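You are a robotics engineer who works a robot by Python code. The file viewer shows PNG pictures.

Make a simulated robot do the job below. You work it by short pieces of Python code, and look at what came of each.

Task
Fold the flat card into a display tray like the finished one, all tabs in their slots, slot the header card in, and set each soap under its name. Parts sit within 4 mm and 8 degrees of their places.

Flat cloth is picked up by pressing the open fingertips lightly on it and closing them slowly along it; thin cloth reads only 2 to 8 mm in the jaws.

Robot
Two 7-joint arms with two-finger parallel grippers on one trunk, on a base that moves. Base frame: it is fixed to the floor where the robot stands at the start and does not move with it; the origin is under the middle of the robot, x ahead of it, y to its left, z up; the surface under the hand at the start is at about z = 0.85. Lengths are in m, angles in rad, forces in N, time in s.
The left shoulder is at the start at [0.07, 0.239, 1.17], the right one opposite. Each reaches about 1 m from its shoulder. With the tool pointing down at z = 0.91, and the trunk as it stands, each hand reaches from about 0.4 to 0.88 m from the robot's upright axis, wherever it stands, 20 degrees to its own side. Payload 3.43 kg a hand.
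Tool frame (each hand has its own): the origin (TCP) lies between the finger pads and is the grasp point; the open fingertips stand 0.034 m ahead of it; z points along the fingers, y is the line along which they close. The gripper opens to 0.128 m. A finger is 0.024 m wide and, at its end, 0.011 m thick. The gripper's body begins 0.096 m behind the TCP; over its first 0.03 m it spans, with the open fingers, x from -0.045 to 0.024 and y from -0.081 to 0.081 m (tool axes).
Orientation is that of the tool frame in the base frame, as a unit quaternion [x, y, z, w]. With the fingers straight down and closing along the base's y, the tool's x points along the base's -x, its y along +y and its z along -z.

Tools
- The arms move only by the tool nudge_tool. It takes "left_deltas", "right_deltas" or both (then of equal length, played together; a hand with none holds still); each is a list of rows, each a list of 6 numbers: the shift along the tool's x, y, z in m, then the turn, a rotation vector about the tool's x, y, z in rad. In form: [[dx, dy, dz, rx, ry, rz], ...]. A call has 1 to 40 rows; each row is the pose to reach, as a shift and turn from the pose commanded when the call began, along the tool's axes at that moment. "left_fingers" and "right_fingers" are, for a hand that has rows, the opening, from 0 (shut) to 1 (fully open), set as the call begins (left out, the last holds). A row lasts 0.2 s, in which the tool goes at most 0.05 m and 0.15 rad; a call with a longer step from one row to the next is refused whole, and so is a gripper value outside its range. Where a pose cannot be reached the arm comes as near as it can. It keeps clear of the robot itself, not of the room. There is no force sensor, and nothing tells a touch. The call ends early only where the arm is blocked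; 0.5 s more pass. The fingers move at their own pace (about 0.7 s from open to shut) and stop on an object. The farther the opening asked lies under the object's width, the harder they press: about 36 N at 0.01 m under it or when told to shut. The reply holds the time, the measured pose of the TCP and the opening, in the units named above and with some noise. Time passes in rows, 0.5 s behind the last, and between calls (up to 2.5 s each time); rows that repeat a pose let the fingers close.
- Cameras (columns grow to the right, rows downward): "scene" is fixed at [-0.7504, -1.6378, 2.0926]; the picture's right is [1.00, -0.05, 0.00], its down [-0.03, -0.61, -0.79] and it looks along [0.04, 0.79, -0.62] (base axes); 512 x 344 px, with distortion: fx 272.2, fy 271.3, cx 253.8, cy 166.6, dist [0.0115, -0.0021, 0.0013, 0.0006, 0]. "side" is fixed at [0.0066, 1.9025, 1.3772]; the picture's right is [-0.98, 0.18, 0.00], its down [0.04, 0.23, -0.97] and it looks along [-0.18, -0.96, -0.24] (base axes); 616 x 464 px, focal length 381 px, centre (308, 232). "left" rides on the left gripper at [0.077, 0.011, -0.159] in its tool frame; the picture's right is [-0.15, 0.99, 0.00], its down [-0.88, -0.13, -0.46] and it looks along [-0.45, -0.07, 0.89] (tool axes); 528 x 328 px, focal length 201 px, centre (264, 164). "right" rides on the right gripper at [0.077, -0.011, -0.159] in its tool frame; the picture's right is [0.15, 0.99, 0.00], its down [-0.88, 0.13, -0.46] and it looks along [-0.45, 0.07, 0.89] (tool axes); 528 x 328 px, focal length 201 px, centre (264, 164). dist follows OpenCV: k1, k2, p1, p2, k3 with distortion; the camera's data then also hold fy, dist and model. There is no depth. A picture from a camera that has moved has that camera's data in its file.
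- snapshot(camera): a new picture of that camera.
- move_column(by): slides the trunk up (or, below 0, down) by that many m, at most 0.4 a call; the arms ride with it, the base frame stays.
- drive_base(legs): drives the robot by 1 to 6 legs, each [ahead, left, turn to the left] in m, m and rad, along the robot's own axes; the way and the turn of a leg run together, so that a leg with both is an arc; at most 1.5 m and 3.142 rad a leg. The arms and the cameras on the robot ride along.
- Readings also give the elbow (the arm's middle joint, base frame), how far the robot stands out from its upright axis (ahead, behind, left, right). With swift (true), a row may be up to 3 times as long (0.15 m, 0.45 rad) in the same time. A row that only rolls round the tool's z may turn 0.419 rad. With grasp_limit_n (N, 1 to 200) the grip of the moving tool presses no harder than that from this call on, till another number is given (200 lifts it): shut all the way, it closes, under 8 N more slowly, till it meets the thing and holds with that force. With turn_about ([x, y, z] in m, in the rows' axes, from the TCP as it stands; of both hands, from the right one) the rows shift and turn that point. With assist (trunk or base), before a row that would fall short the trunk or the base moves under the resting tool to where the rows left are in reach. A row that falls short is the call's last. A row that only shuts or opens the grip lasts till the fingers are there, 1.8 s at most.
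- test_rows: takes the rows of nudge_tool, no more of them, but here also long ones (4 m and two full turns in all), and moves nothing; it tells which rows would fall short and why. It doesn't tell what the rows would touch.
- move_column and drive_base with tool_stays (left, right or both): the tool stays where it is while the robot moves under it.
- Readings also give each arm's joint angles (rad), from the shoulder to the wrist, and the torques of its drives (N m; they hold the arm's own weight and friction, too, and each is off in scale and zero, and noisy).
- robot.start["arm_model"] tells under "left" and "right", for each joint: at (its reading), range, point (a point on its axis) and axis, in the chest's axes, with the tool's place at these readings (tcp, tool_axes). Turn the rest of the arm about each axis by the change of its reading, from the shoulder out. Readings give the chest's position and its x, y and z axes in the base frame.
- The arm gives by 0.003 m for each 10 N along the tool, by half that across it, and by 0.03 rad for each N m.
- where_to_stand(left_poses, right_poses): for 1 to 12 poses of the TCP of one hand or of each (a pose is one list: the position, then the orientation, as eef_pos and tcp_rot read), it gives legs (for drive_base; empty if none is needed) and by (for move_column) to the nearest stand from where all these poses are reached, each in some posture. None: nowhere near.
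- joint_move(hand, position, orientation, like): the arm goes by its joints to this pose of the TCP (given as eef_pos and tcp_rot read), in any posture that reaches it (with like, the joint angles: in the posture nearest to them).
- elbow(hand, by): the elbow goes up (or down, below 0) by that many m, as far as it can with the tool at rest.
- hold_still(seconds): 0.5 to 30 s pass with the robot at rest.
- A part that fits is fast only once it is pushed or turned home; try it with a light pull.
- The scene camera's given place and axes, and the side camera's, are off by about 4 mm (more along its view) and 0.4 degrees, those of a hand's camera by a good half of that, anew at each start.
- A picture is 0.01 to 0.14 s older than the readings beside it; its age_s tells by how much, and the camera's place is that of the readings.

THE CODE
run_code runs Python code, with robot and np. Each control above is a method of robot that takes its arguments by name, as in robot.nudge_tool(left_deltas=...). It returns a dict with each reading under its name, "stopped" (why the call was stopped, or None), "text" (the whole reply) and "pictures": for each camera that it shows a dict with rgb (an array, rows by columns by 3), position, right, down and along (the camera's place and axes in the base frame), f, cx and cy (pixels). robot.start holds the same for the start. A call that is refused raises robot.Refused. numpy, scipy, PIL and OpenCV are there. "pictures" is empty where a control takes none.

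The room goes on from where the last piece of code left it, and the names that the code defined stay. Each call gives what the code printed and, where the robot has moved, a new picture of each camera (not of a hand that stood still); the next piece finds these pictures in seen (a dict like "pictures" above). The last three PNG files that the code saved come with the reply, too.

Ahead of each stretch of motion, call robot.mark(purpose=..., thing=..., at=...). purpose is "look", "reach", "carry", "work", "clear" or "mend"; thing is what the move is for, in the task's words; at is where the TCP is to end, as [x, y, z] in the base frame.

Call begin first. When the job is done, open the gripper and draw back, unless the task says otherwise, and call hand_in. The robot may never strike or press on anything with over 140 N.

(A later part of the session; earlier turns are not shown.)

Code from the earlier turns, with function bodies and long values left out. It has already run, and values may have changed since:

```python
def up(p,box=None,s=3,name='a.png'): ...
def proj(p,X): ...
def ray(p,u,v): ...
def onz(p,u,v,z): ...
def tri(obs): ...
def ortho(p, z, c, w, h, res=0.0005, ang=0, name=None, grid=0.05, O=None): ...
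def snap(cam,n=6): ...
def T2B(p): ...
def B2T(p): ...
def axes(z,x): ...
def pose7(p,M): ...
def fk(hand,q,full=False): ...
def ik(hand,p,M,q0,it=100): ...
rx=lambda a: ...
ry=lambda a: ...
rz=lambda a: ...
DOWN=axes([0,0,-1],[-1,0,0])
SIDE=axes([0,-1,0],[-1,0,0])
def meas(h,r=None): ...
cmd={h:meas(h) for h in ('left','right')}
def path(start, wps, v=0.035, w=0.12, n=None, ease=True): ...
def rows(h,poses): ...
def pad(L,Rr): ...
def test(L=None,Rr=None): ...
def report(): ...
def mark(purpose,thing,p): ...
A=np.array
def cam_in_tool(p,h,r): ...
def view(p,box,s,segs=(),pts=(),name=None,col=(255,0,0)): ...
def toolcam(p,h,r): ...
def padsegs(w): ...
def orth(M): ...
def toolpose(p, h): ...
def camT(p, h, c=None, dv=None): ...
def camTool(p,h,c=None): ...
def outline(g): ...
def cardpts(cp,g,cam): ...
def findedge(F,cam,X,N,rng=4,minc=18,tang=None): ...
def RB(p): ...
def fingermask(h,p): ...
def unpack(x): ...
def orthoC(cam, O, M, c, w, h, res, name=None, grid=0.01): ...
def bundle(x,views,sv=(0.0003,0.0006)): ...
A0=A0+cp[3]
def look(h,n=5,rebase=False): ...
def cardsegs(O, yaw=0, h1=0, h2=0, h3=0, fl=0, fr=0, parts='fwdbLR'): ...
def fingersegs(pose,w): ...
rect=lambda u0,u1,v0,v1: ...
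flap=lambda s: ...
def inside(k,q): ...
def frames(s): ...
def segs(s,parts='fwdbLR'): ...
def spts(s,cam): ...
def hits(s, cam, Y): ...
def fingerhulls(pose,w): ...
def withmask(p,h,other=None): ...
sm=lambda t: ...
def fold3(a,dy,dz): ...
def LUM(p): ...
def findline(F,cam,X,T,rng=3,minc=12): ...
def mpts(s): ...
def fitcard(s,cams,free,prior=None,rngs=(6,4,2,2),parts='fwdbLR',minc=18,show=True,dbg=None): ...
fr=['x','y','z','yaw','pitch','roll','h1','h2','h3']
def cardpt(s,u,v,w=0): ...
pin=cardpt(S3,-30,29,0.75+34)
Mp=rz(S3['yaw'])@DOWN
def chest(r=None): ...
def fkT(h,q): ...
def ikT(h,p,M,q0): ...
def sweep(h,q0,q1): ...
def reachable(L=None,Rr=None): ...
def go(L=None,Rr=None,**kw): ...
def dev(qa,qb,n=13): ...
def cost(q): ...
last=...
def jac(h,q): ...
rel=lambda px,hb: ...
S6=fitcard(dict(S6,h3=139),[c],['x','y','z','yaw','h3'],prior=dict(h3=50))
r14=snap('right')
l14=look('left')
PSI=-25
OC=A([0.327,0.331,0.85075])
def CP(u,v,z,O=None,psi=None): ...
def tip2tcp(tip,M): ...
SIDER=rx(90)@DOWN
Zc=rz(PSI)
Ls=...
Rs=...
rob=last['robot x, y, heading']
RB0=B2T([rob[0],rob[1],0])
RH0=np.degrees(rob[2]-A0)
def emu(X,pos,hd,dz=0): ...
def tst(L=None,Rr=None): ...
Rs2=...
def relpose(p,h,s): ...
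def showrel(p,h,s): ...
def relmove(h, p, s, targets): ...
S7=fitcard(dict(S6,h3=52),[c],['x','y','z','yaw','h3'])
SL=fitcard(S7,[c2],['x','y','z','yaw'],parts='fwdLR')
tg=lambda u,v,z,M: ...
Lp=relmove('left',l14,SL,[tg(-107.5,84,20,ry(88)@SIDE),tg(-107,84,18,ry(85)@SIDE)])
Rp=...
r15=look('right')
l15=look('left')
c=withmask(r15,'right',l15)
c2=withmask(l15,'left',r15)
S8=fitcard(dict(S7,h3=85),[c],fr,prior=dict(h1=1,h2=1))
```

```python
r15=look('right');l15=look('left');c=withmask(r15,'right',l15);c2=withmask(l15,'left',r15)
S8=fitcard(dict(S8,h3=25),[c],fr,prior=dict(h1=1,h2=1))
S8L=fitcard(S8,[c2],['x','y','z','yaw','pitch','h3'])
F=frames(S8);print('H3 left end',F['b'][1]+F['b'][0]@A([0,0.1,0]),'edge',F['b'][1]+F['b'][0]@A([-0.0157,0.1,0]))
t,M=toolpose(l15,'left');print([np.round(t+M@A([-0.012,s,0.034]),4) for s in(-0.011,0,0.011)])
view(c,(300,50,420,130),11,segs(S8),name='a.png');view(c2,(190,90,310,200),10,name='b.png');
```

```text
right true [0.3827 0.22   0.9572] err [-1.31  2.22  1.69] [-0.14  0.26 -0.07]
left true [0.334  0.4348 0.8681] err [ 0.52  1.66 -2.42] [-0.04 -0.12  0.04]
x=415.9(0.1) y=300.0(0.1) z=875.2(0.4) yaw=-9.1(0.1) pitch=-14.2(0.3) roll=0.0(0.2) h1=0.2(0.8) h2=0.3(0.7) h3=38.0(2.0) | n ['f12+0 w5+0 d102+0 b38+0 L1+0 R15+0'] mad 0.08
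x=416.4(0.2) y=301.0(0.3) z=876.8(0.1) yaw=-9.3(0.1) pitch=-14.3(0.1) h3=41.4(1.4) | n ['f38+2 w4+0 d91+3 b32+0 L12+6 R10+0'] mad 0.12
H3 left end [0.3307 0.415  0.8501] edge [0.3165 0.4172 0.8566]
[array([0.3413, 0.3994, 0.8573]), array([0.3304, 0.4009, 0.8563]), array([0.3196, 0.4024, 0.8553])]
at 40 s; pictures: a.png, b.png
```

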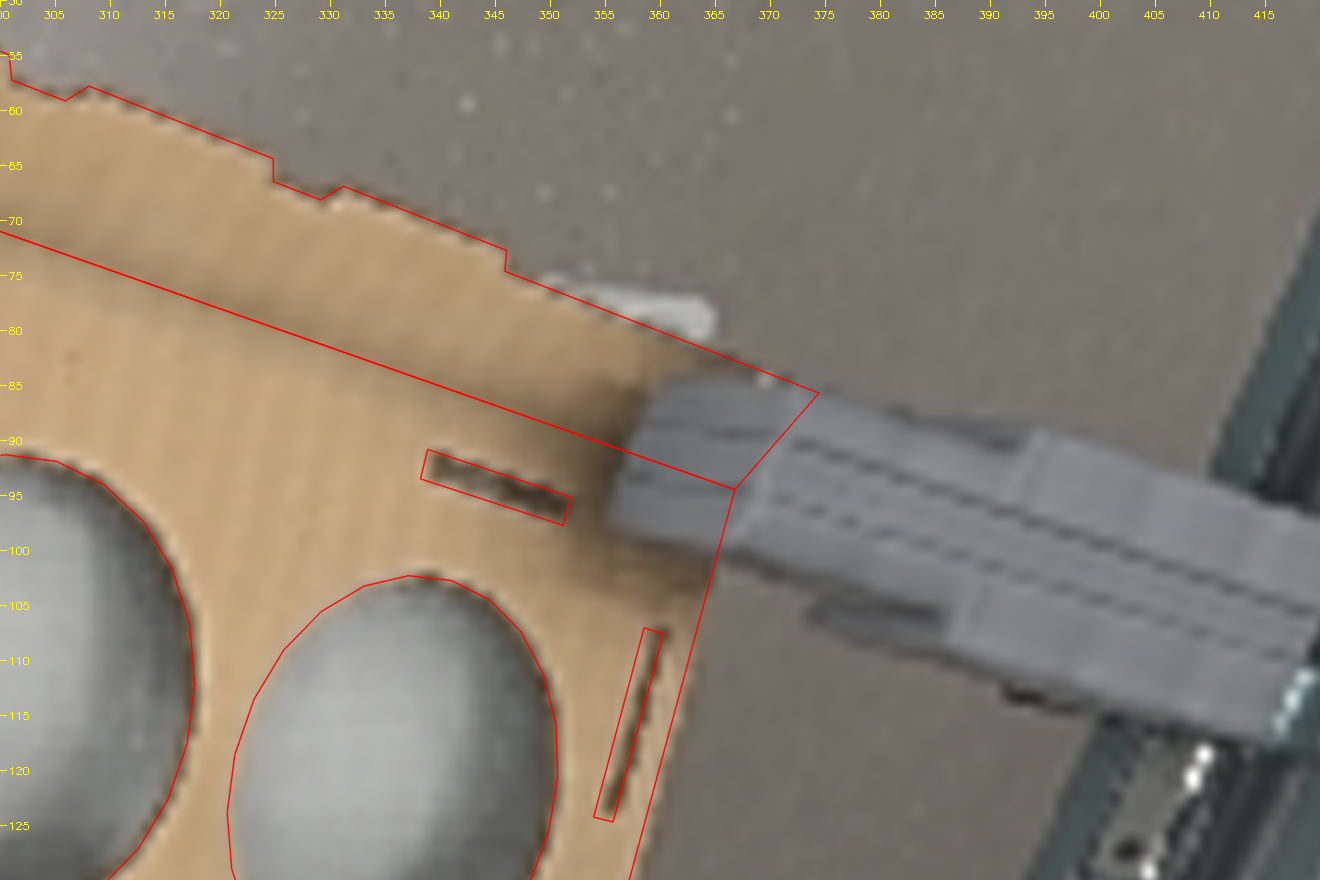

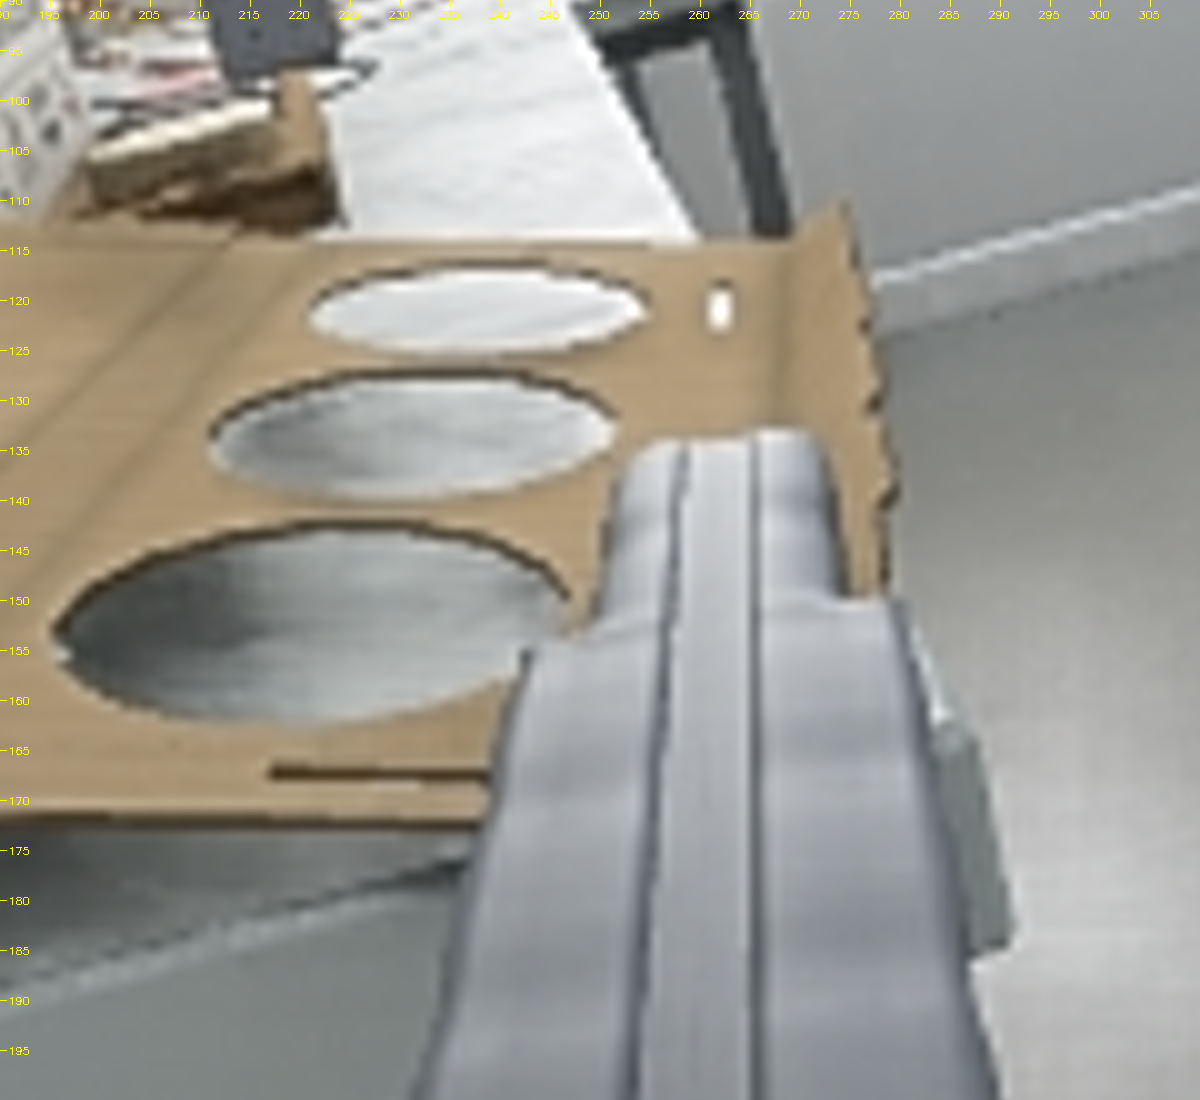

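```python
pL,ML=cmd['left']
Lp=[(pL+A([a,0,b])*1e-3,ML) for a,b in ((0.7,2.5),(2,5.5),(4,9),(5,13),(5,17))]
mark('mend','flat card: let the back wall up',Lp[-1][0])
go(Lp)
r16=look('right');l16=look('left');c=withmask(r16,'right',l16);c2=withmask(l16,'left',r16)
S9=fitcard(dict(S8,x=421,y=300,z=851,pitch=0,h3=50),[c],['x','y','z','yaw'],parts='fwdLR')
for a0 in (50,62,75,90): fitcard(dict(S9,h3=a0),[c],['x','y','z','yaw','h3'],prior=dict(h3=50))
view(c,(200,10,420,130),6,name='a.png');view(c2,(190,90,310,200),10,name='b.png');
```

```text
["left joints allow a turn about the tool's z of: [4.887, -1.745]"]
left p [0.3376 0.4334 0.8841] err mm [-0.9  0.2 -3.4] rot err deg [ 0.08 -0.07 -0.05] w 0.0
    q [0.358, 0.89, -0.572, 1.698, 2.512, -1.248, 1.452] tq [18.19, 12.65, 6.79, 8.19, 0.8, 0.02, -0.53] elbow [0.0558 0.7918 0.9154]
right p [0.3822 0.2188 0.9558] err mm [-1.8  1.1  0.3] rot err deg [-0.2   0.16  0.02] w 0.1278
    q [2.023, 0.403, -2.131, 1.983, -1.21, 0.747, -1.792] tq [25.94, 1.19, 8.59, -3.14, 0.02, -0.73, -0.08] elbow [ 0.2935 -0.1554  1.3289]
right true [0.3826 0.2199 0.957 ] err [-1.39  2.18  1.52] [-0.19  0.28 -0.07]
left true [0.3396 0.4338 0.8839] err [ 1.08  0.62 -3.61] [-0.01 -0.12  0.06]
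x=418.7(0.1) y=299.9(0.1) z=850.2(0.2) yaw=-8.9(0.1) | n ['f48+0 w4+0 d102+0 L5+0 R18+0'] mad 0.1
x=418.6(0.1) y=299.9(0.1) z=850.2(0.2) yaw=-8.9(0.0) h3=45.9(0.7) | n ['f48+0 w4+0 d102+0 b41+0 L5+0 R18+0'] mad 0.09
x=418.6(0.1) y=299.9(0.1) z=850.2(0.2) yaw=-8.9(0.0) h3=45.9(0.7) | n ['f48+0 w4+0 d102+0 b41+0 L5+0 R18+0'] mad 0.09
x=418.6(0.1) y=299.9(0.1) z=850.2(0.2) yaw=-8.9(0.0) h3=45.9(0.7) | n ['f48+0 w4+0 d102+0 b41+0 L5+0 R18+0'] mad 0.09
x=418.7(0.1) y=299.9(0.1) z=850.2(0.2) yaw=-8.9(0.0) h3=91.8(0.4) | n ['f48+0 w4+0 d102+0 b0+29 L5+0 R18+0'] mad 0.09
at 41 s; pictures: scene, left, side, a.png, b.png
```

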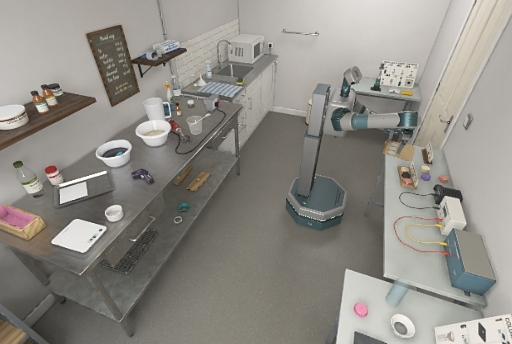

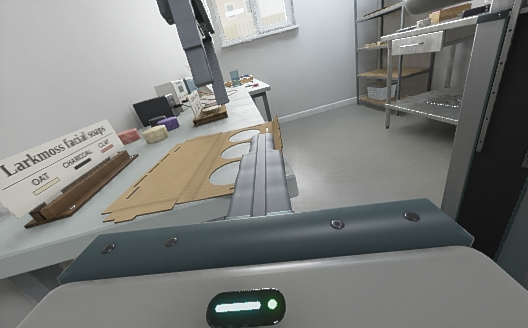

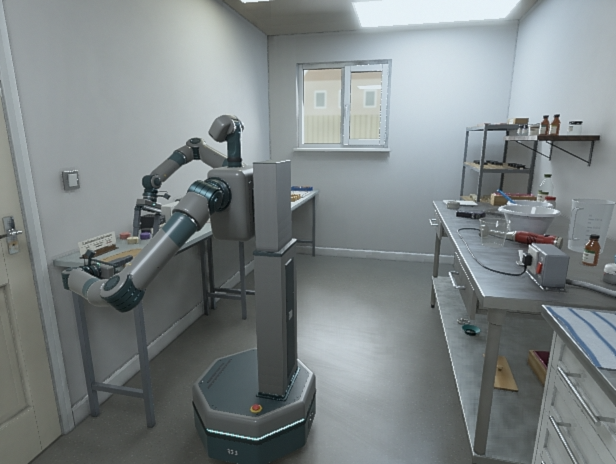

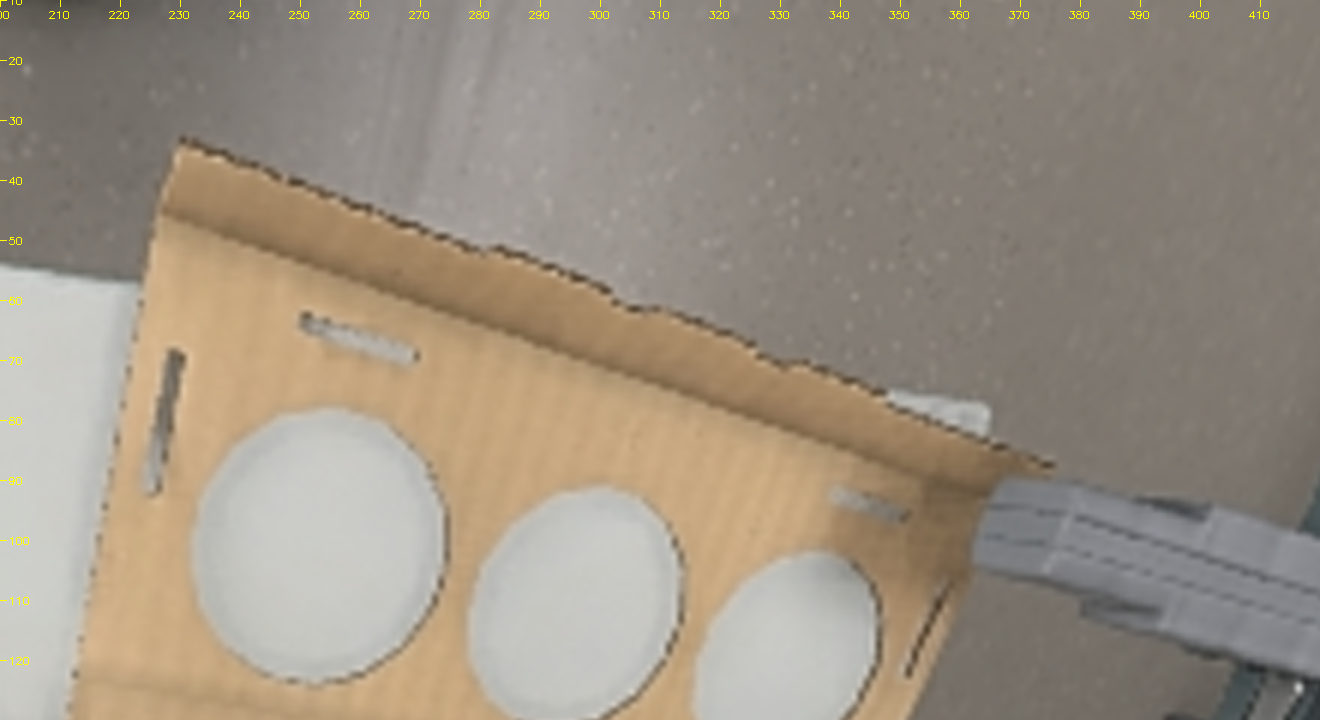

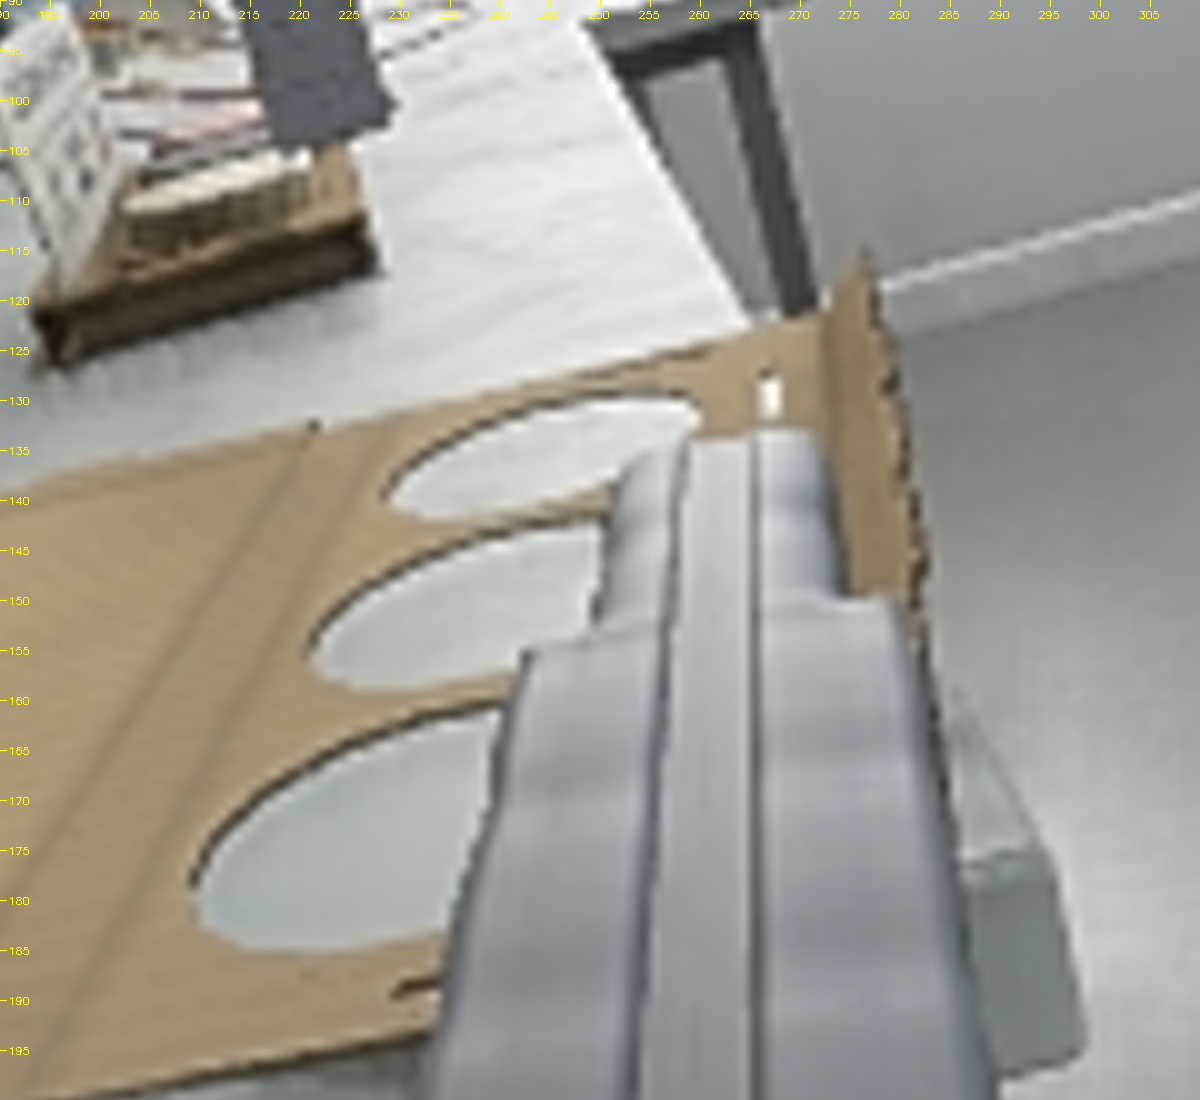

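```python
S9=dict(S9,h3=45.9,pitch=0,roll=0,h1=0,h2=0,z=850.75)
l16=snap('left');c2=withmask(l16,'left',r16);SL=fitcard(S9,[c2],['x','y','z','yaw'],parts='fwdLR')
S9r=fitcard(S9,[c],['x','y','z','yaw'],parts='fwdLR')
showrel(l16,'left',SL);showrel(r16,'right',S9r)
ML_=rx(4)@ry(90)@SIDE; print(ML_[:,2])
Lw=relmove('left',l16,SL,[tg(-60,75,40,rx(2)@ry(88)@SIDE),tg(40,48,32,ML_),tg(50,45,20,ML_)])
Lp=path(cmd['left'],Lw)
Lp+=relmove('left',l16,SL,[tg(50,45,14,ML_),tg(50,45,10.5,ML_),tg(50,45,8,ML_)])
MR_=rx(1)@DOWN
Rw=relmove('right',r16,S9r,[tg(45,-72,30,rx(4)@DOWN),tg(52,-67,8,MR_)])
Rp=path(cmd['right'],Rw,n=len(Lp))
print(len(Lp))
mark('reach','flat card: right flap',Rp[-1][0])
go(Lp,Rp,lf=0.47)
r17=look('right');l17=look('left');c=withmask(r17,'right',l17);c2=withmask(l17,'left',r17)
S10=fitcard(S9,[c],['x','y','z','yaw']);SL=fitcard(S9,[c2],['x','y','z','yaw'])
showrel(r17,'right',S10);showrel(l17,'left',SL)
view(c,(120,0,480,220),3.8,segs(S10),name='a.png');
```

```text
x=420.0(0.2) y=299.8(0.3) z=851.7(0.1) yaw=-9.2(0.1) | n ['f41+2 w6+0 d68+2 L17+2 R16+0'] mad 0.09
x=418.6(0.1) y=299.9(0.1) z=850.4(0.2) yaw=-8.9(0.1) | n ['f48+0 w4+0 d102+0 L5+0 R18+0'] mad 0.1
left tip in card [-100.    85.5   32.3] z-axis [ 0.022 -1.     0.004] x-axis [-0.09   0.002  0.996]
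right tip in card [-25.1 -73.2  74.6] z-axis [-0.057  0.334 -0.941] x-axis [-0.991 -0.133  0.012]
[ 0.     -0.9976 -0.0698]
9
["left joints allow a turn about the tool's z of: [4.712, -1.745]", "right joints allow a turn about the tool's z of: [5.061, -1.222]"]
left p [0.4825 0.3676 0.8669] err mm [ 1.7 -1.5  1.2] rot err deg [-0.58 -0.14 -0.04] w 0.0603
    q [0.726, 0.586, -0.726, 1.21, 2.358, -1.395, 1.564] tq [21.06, 5.67, 1.63, 5.33, -0.98, 0.16, -0.71] elbow [0.1904 0.6876 0.9094]
right p [0.4603 0.2232 0.8897] err mm [-0.6  0.3 -1.2] rot err deg [-0.12  0.22  0.  ] w 0.1278
    q [1.941, 0.127, -2.243, 1.611, -1.154, 0.958, -1.772] tq [28.88, 2.99, 7.09, -4.35, -0.06, -0.35, -0.17] elbow [ 0.328  -0.04    1.3033]
right true [0.4618 0.2252 0.8886] err [ 0.89  2.26 -2.23] [-0.07  0.18  0.03]
left true [0.4836 0.3674 0.8657] err [ 2.78 -1.74 -0.  ] [-0.61 -0.23 -0.08]
x=420.1(0.1) y=299.7(0.1) z=850.3(0.1) yaw=-8.9(0.0) | n ['f27+0 w6+0 d77+0 b0+0 L11+0 R18+0'] mad 0.13
x=419.5(0.1) y=299.2(0.1) z=851.9(0.1) yaw=-9.1(0.1) | n ['f20+0 w5+0 d99+2 b45+0 L12+1 R8+0'] mad 0.21
right tip in card [ 52.8 -66.6   4.3] z-axis [ 0.001  0.02  -1.   ] x-axis [-1.    -0.001 -0.001]
left tip in card [52.4 43.5 11.7] z-axis [-0.003 -0.998 -0.06 ] x-axis [-0.004 -0.06   0.998]
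at 44 s; pictures: scene, right, left, side, a.png
```

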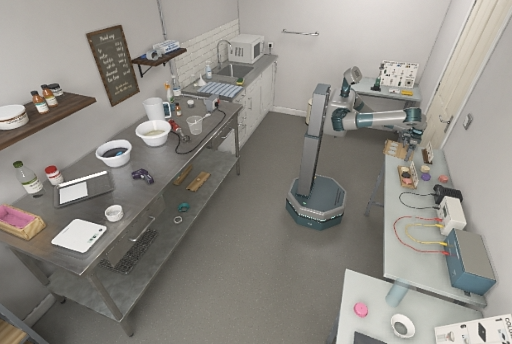

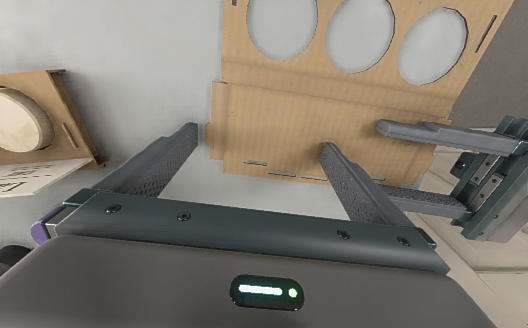

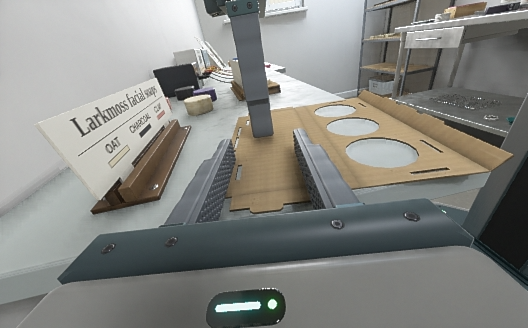

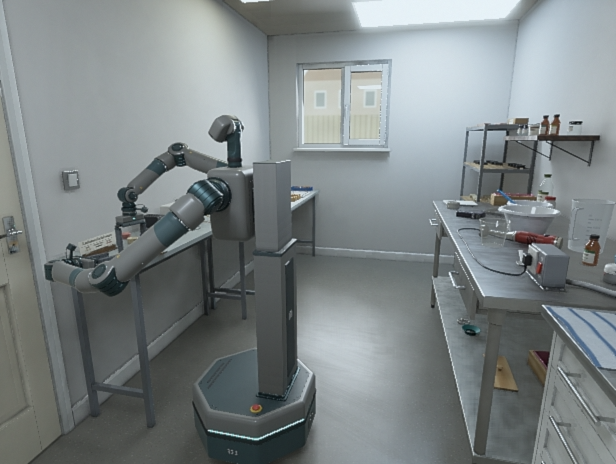

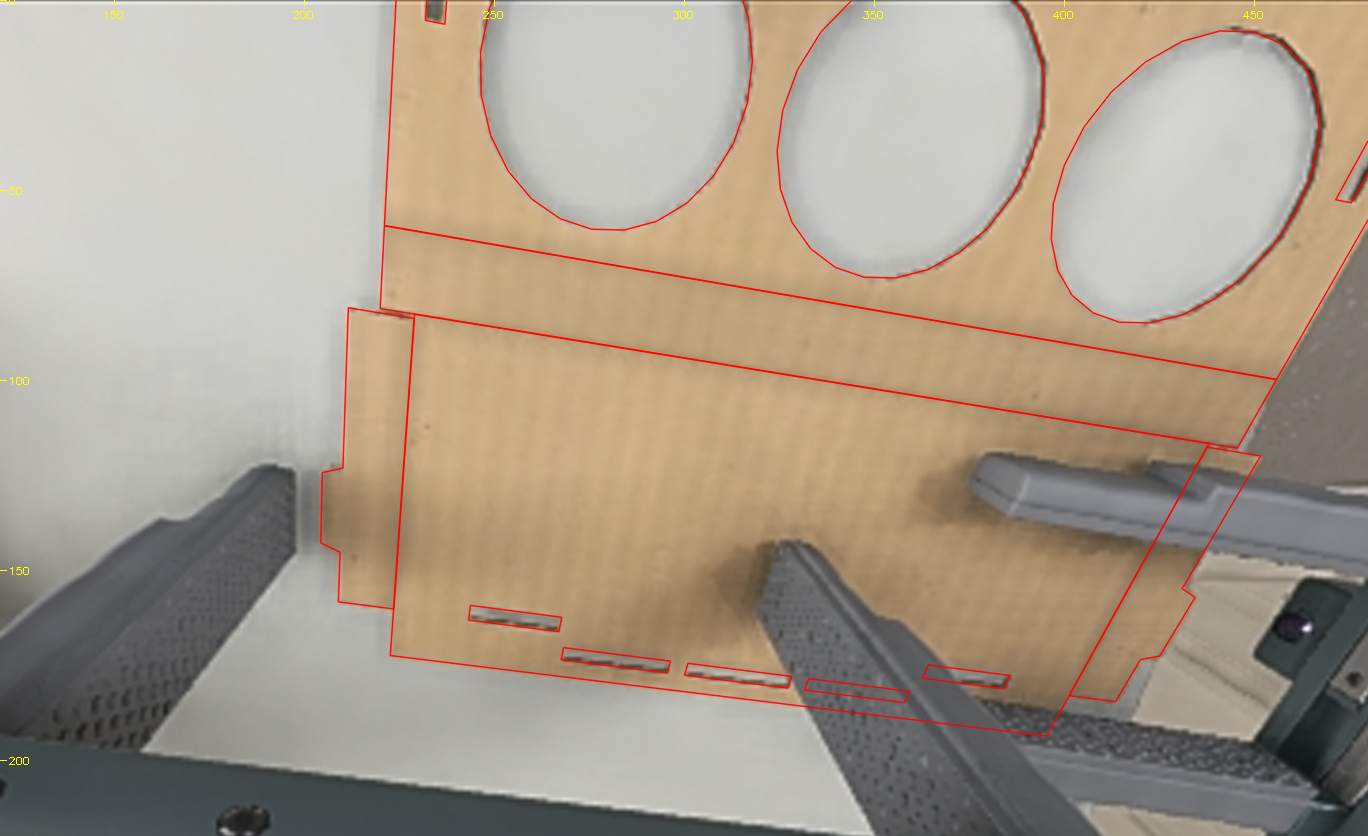

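```python
Rf=frames(S10)['f'][0];pR0,MR0=cmd['right']
OUT0,Z0=131.0-104.8,3.2     # pad's lower edge: outward of the crease, above the table
rpad=lambda out,z:(pR0+Rf@A([0,OUT0-out,z-Z0])*1e-3,MR0)
pL,ML=cmd['left']
Rp=[rpad(25,0),rpad(23,-1.5),rpad(20.5,-1.5),rpad(18.7,-1.2),rpad(18.5,0.5),rpad(18.3,3),rpad(17.5,6.3),rpad(16.3,9.2)]
Lp=[(pL+A([0,0,-0.0015]),ML),(pL+A([0,0,-0.003]),ML)]
mark('work','flat card: fold the right flap',Rp[-1][0])
go(Lp,Rp)
r18=look('right');l18=look('left');c=withmask(r18,'right',l18);c2=withmask(l18,'left',r18)
S11=fitcard(S10,[c],['x','y','z','yaw'],parts='fwd')
for a0 in (0,25): fitcard(dict(S11,fr=a0),[c],['fr'],parts='R',prior=dict(fr=50))
showrel(r18,'right',S11)
view(c,(170,70,260,180),10,segs(S11),name='a.png');view(c2,(215,95,305,155),12,name='b.png');
```

```text
["left joints allow a turn about the tool's z of: [4.712, -1.745]", "right joints allow a turn about the tool's z of: [5.061, -1.222]"]
left p [0.4835 0.3686 0.8657] err mm [ 2.7 -0.5  3. ] rot err deg [-0.81 -0.17 -0.04] w 0.0603
    q [0.726, 0.585, -0.724, 1.203, 2.363, -1.4, 1.559] tq [20.01, 7.36, 0.19, 5.42, -1.44, 0.16, -0.7] elbow [0.1903 0.6868 0.9097]
right p [0.4615 0.233  0.8964] err mm [-1.   0.4 -0.5] rot err deg [-0.12  0.22  0.  ] w 0.1278
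    q [1.944, 0.117, -2.225, 1.595, -1.143, 0.976, -1.773] tq [29.78, 3.39, 7.82, -3.95, 0.03, -0.21, -0.14] elbow [ 0.33   -0.0351  1.3072]
right true [0.4605 0.2327 0.8972] err [-1.89 -0.03  0.34] [-0.17  0.21  0.09]
left true [0.4845 0.3684 0.8649] err [ 3.65 -0.72  2.26] [-0.84 -0.1  -0.11]
x=417.2(0.1) y=299.3(0.1) z=851.2(0.1) yaw=-8.9(0.1) | n ['f30+0 w6+0 d77+0'] mad 0.16
fr=3.4(2.6) | n ['R14+0'] mad 0.09
fr=3.4(2.6) | n ['R14+0'] mad 0.09
right tip in card [ 53.1 -58.6  12. ] z-axis [ 0.001  0.018 -1.   ] x-axis [-1.    -0.002 -0.001]
at 46 s; pictures: scene, right, side, a.png, b.png
```

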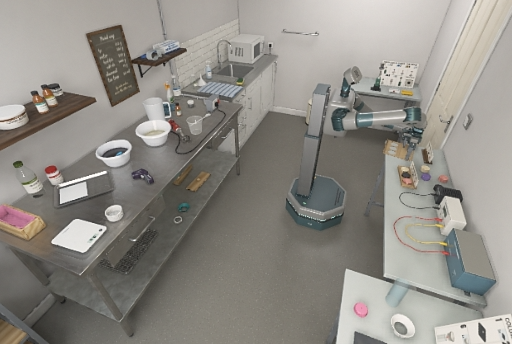

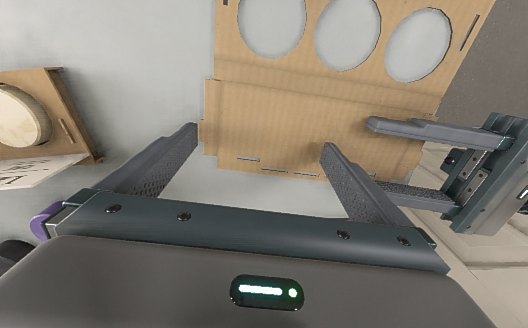

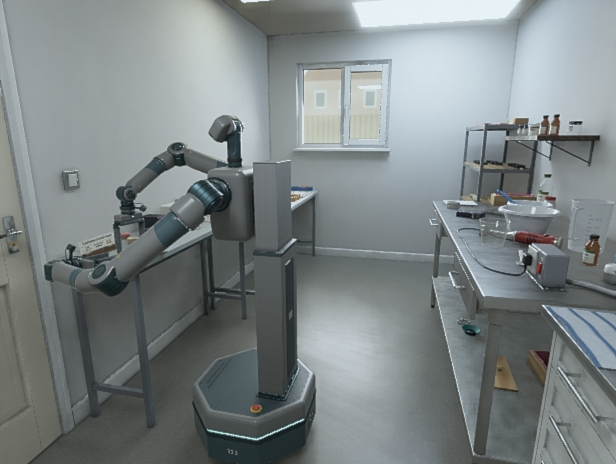

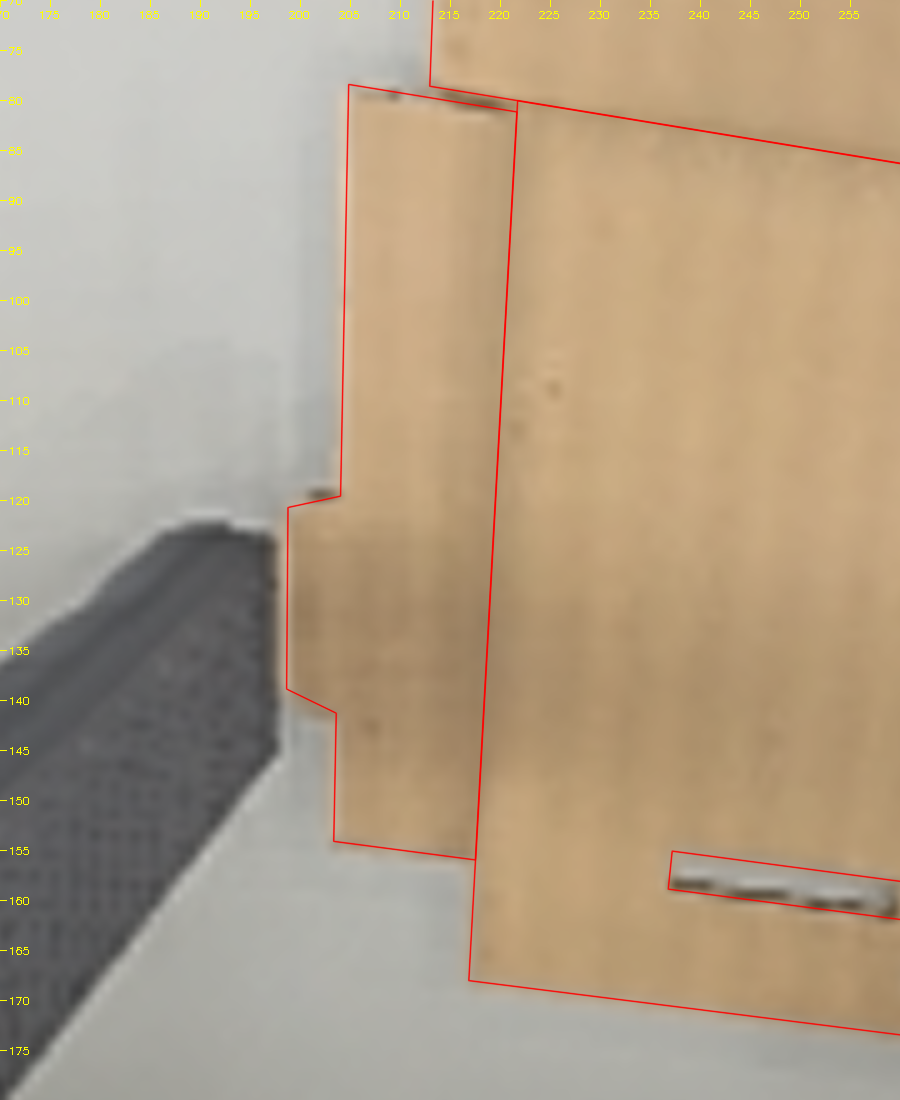

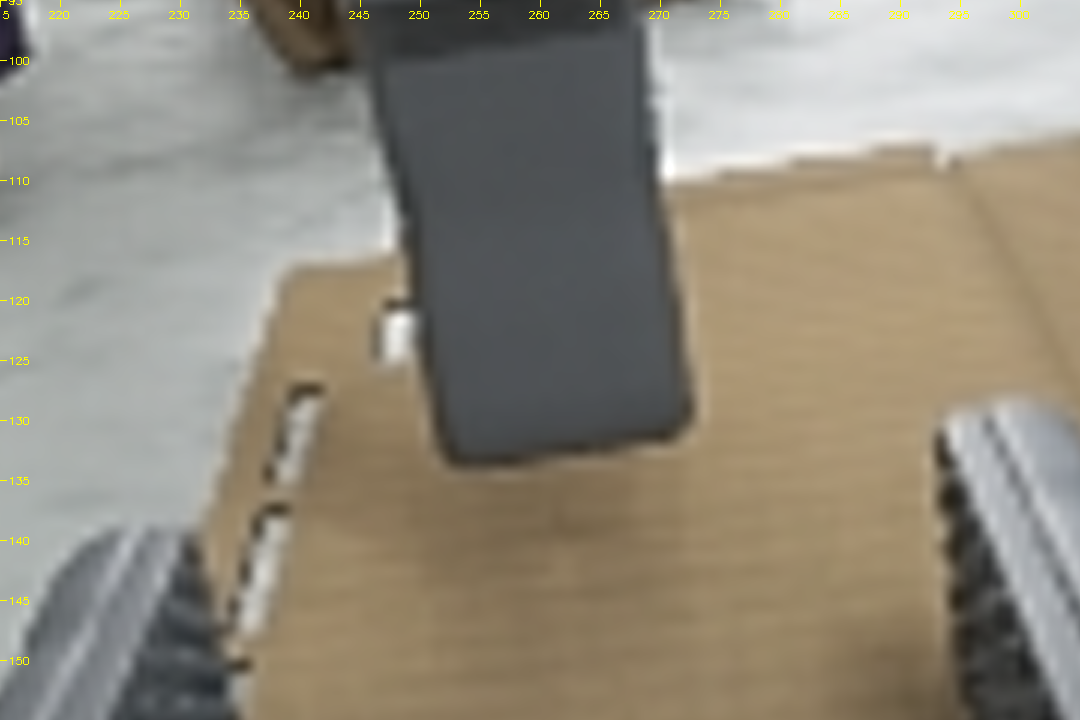

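```python
SL=fitcard(S10,[c2],['x','y','z','yaw'],parts='fwdb');fitcard(SL,[c2],['fr'],parts='R')
Rp=[rpad(22,7),rpad(24,2),rpad(23.5,-2),rpad(20.5,-2),rpad(17.5,-2),rpad(16,-1.5)]
mark('mend','flat card: fold the right flap',Rp[-1][0])
go(None,Rp)
r19=look('right');l19=look('left');c=withmask(r19,'right',l19);c2=withmask(l19,'left',r19)
S11=fitcard(S10,[c],['x','y','z','yaw'],parts='fwd')
fitcard(dict(S11,fr=0),[c],['fr'],parts='R',prior=dict(fr=50))
showrel(r19,'right',S11)
view(c,(170,70,260,180),10,segs(S11),name='a.png');view(c2,(215,95,305,155),12,name='b.png');
```

```text
x=419.9(0.2) y=298.9(0.2) z=851.6(0.1) yaw=-9.3(0.1) | n ['f20+0 w4+0 d99+2 b45+0'] mad 0.23
fr=-2.7(1.0) | n ['R7+0'] mad 0.05
["right joints allow a turn about the tool's z of: [5.061, -1.222]"]
left p [0.4835 0.3682 0.8657] err mm [ 2.7 -0.9  3. ] rot err deg [-0.87 -0.12 -0.22] w 0.0603
    q [0.726, 0.585, -0.724, 1.203, 2.363, -1.4, 1.559] tq [20.58, 7.44, 0.52, 4.97, -1.46, 0.18, -0.69] elbow [0.1903 0.6868 0.9097]
right p [0.4616 0.2298 0.8848] err mm [-0.9 -3.2 -1.4] rot err deg [-0.23  0.21  0.  ] w 0.1278
    q [1.927, 0.115, -2.232, 1.593, -1.161, 0.967, -1.768] tq [29.87, 1.09, 9.05, -4.02, 0.43, -1.19, -0.05] elbow [ 0.3322 -0.0381  1.2989]
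right true [0.4608 0.2301 0.8866] err [-1.65 -2.87  0.43] [-0.43  0.27  0.07]
left true [0.4835 0.3678 0.8659] err [ 2.68 -1.3   3.27] [-0.73 -0.05 -0.17]
x=417.8(0.1) y=299.0(0.1) z=851.1(0.1) yaw=-8.9(0.1) | n ['f28+0 w6+0 d75+0'] mad 0.11
fr=4.9(3.0) | n ['R14+0'] mad 0.13
right tip in card [ 53.2 -61.    1.5] z-axis [ 0.001  0.013 -1.   ] x-axis [-1.    -0.002 -0.001]
at 47 s; pictures: scene, right, side, a.png, b.png
```

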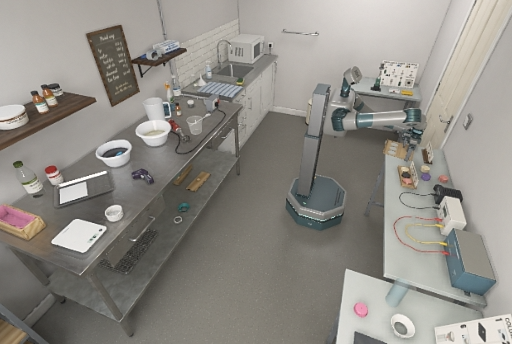

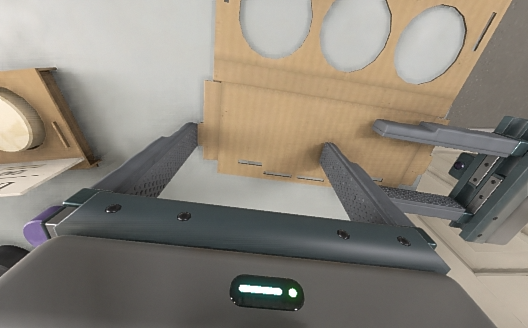

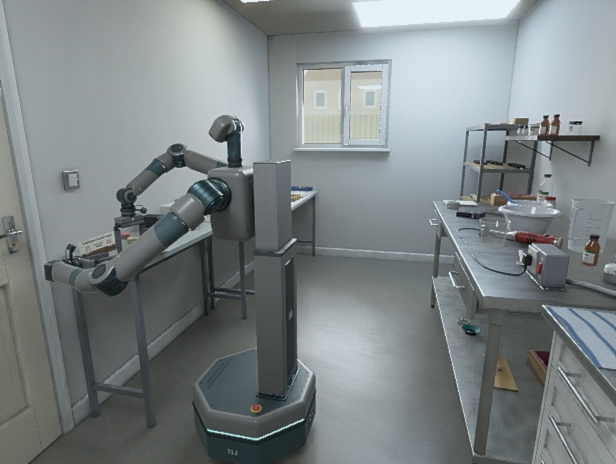

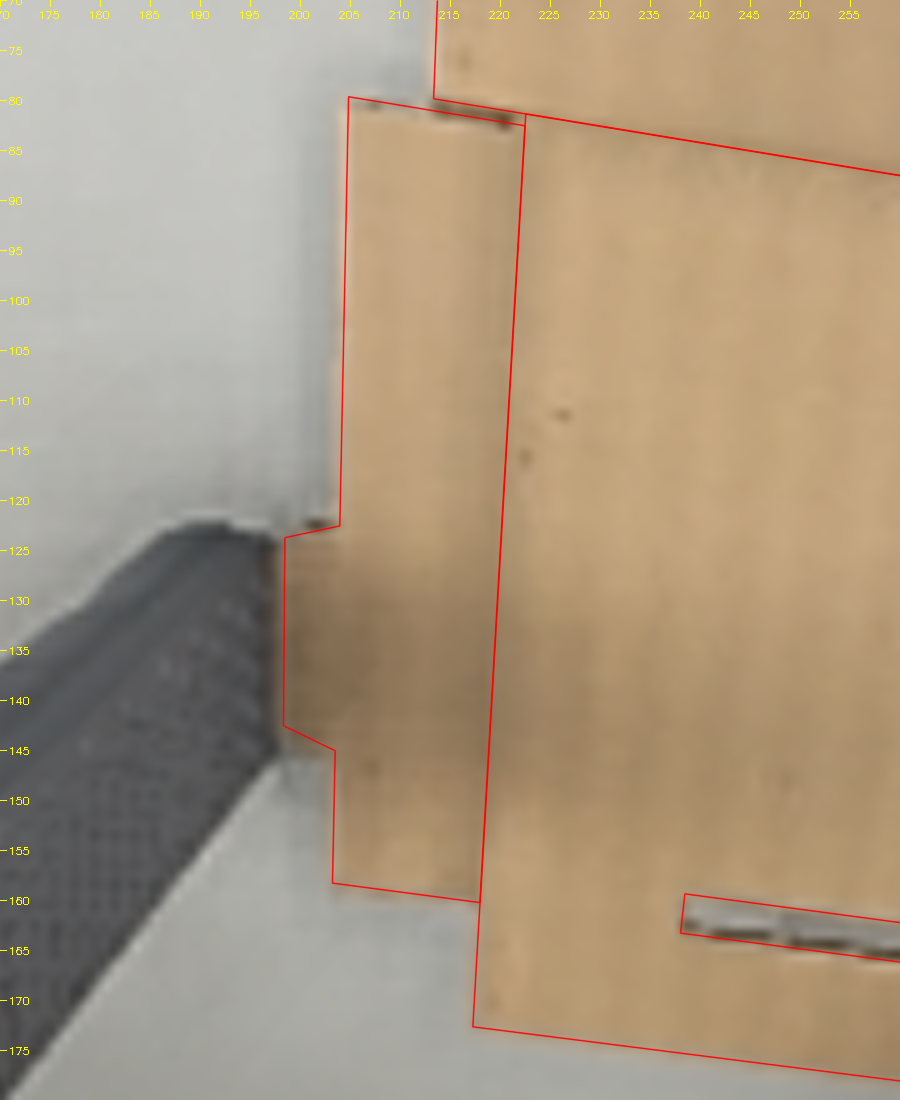

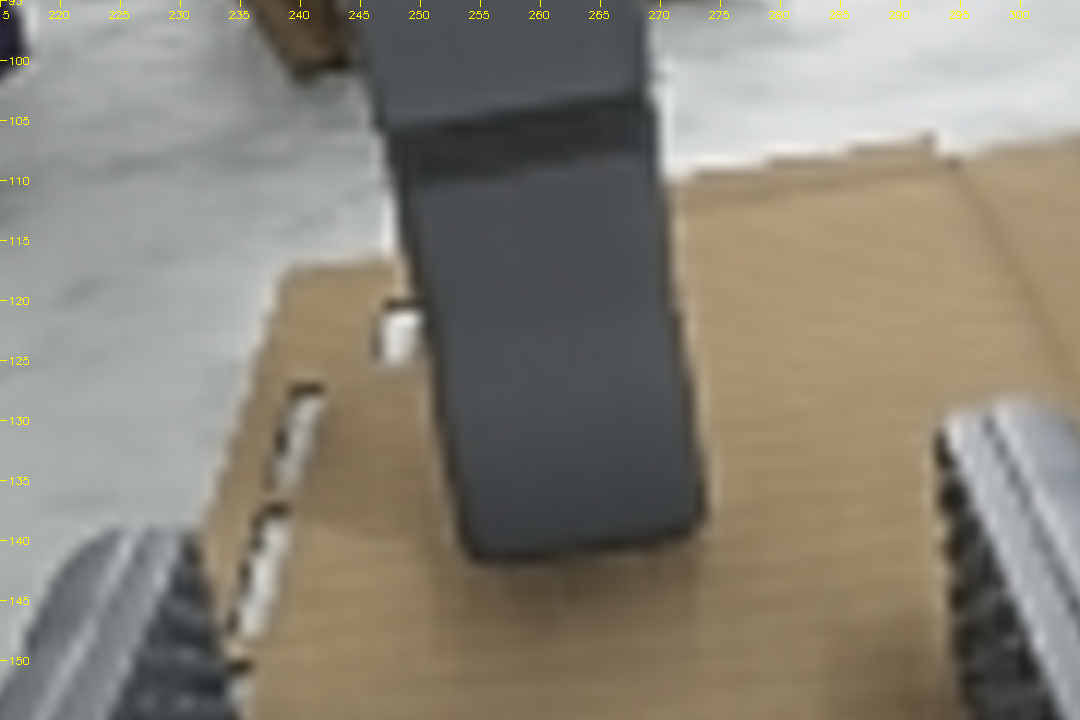

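```python
Rp=[rpad(15.6,0),rpad(15.3,2),rpad(14.9,4.5),rpad(14.2,7.2),rpad(13,10)]
mark('work','flat card: fold the right flap',Rp[-1][0])
go(None,Rp)
r20=look('right');l20=look('left');c=withmask(r20,'right',l20);c2=withmask(l20,'left',r20)
S11=fitcard(S11,[c],['x','y','z','yaw'],parts='fwd')
for a0 in (0,35): fitcard(dict(S11,fr=a0),[c],['fr'],parts='R',prior=dict(fr=50))
showrel(r20,'right',S11)
view(c,(170,70,260,180),10,segs(S11),name='a.png');view(c2,(215,95,305,155),12,name='b.png');
```

```text
["right joints allow a turn about the tool's z of: [5.061, -1.222]"]
left p [0.4834 0.3689 0.8657] err mm [ 2.6 -0.2  3. ] rot err deg [-0.87 -0.12 -0.08] w 0.0603
    q [0.726, 0.585, -0.724, 1.203, 2.363, -1.4, 1.559] tq [20.16, 7.17, 0.71, 4.67, -1.41, 0.12, -0.63] elbow [0.1903 0.6868 0.9097]
right p [0.4625 0.2341 0.8983] err mm [-0.4 -1.9  0.6] rot err deg [-0.12  0.22  0.11] w 0.1278
    q [1.939, 0.113, -2.215, 1.587, -1.145, 0.988, -1.773] tq [29.49, 3.8, 8.03, -4.22, -0.03, -0.26, -0.1] elbow [ 0.3279 -0.0342  1.304 ]
right true [0.4621 0.2359 0.8986] err [-0.81 -0.07  0.88] [-0.16  0.25 -0.03]
left true [0.4826 0.3694 0.8649] err [1.78 0.3  2.19] [-0.86 -0.16 -0.06]
x=417.9(0.1) y=300.2(0.1) z=851.0(0.1) yaw=-9.0(0.1) | n ['f29+0 w6+0 d77+0'] mad 0.12
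fr=5.4(2.9) | n ['R12+0'] mad 0.11
fr=5.4(2.9) | n ['R12+0'] mad 0.18
right tip in card [ 53.8 -56.   13.5] z-axis [ 0.     0.018 -1.   ] x-axis [-1.    -0.003 -0.   ]
at 49 s; pictures: scene, right, side, a.png, b.png
```

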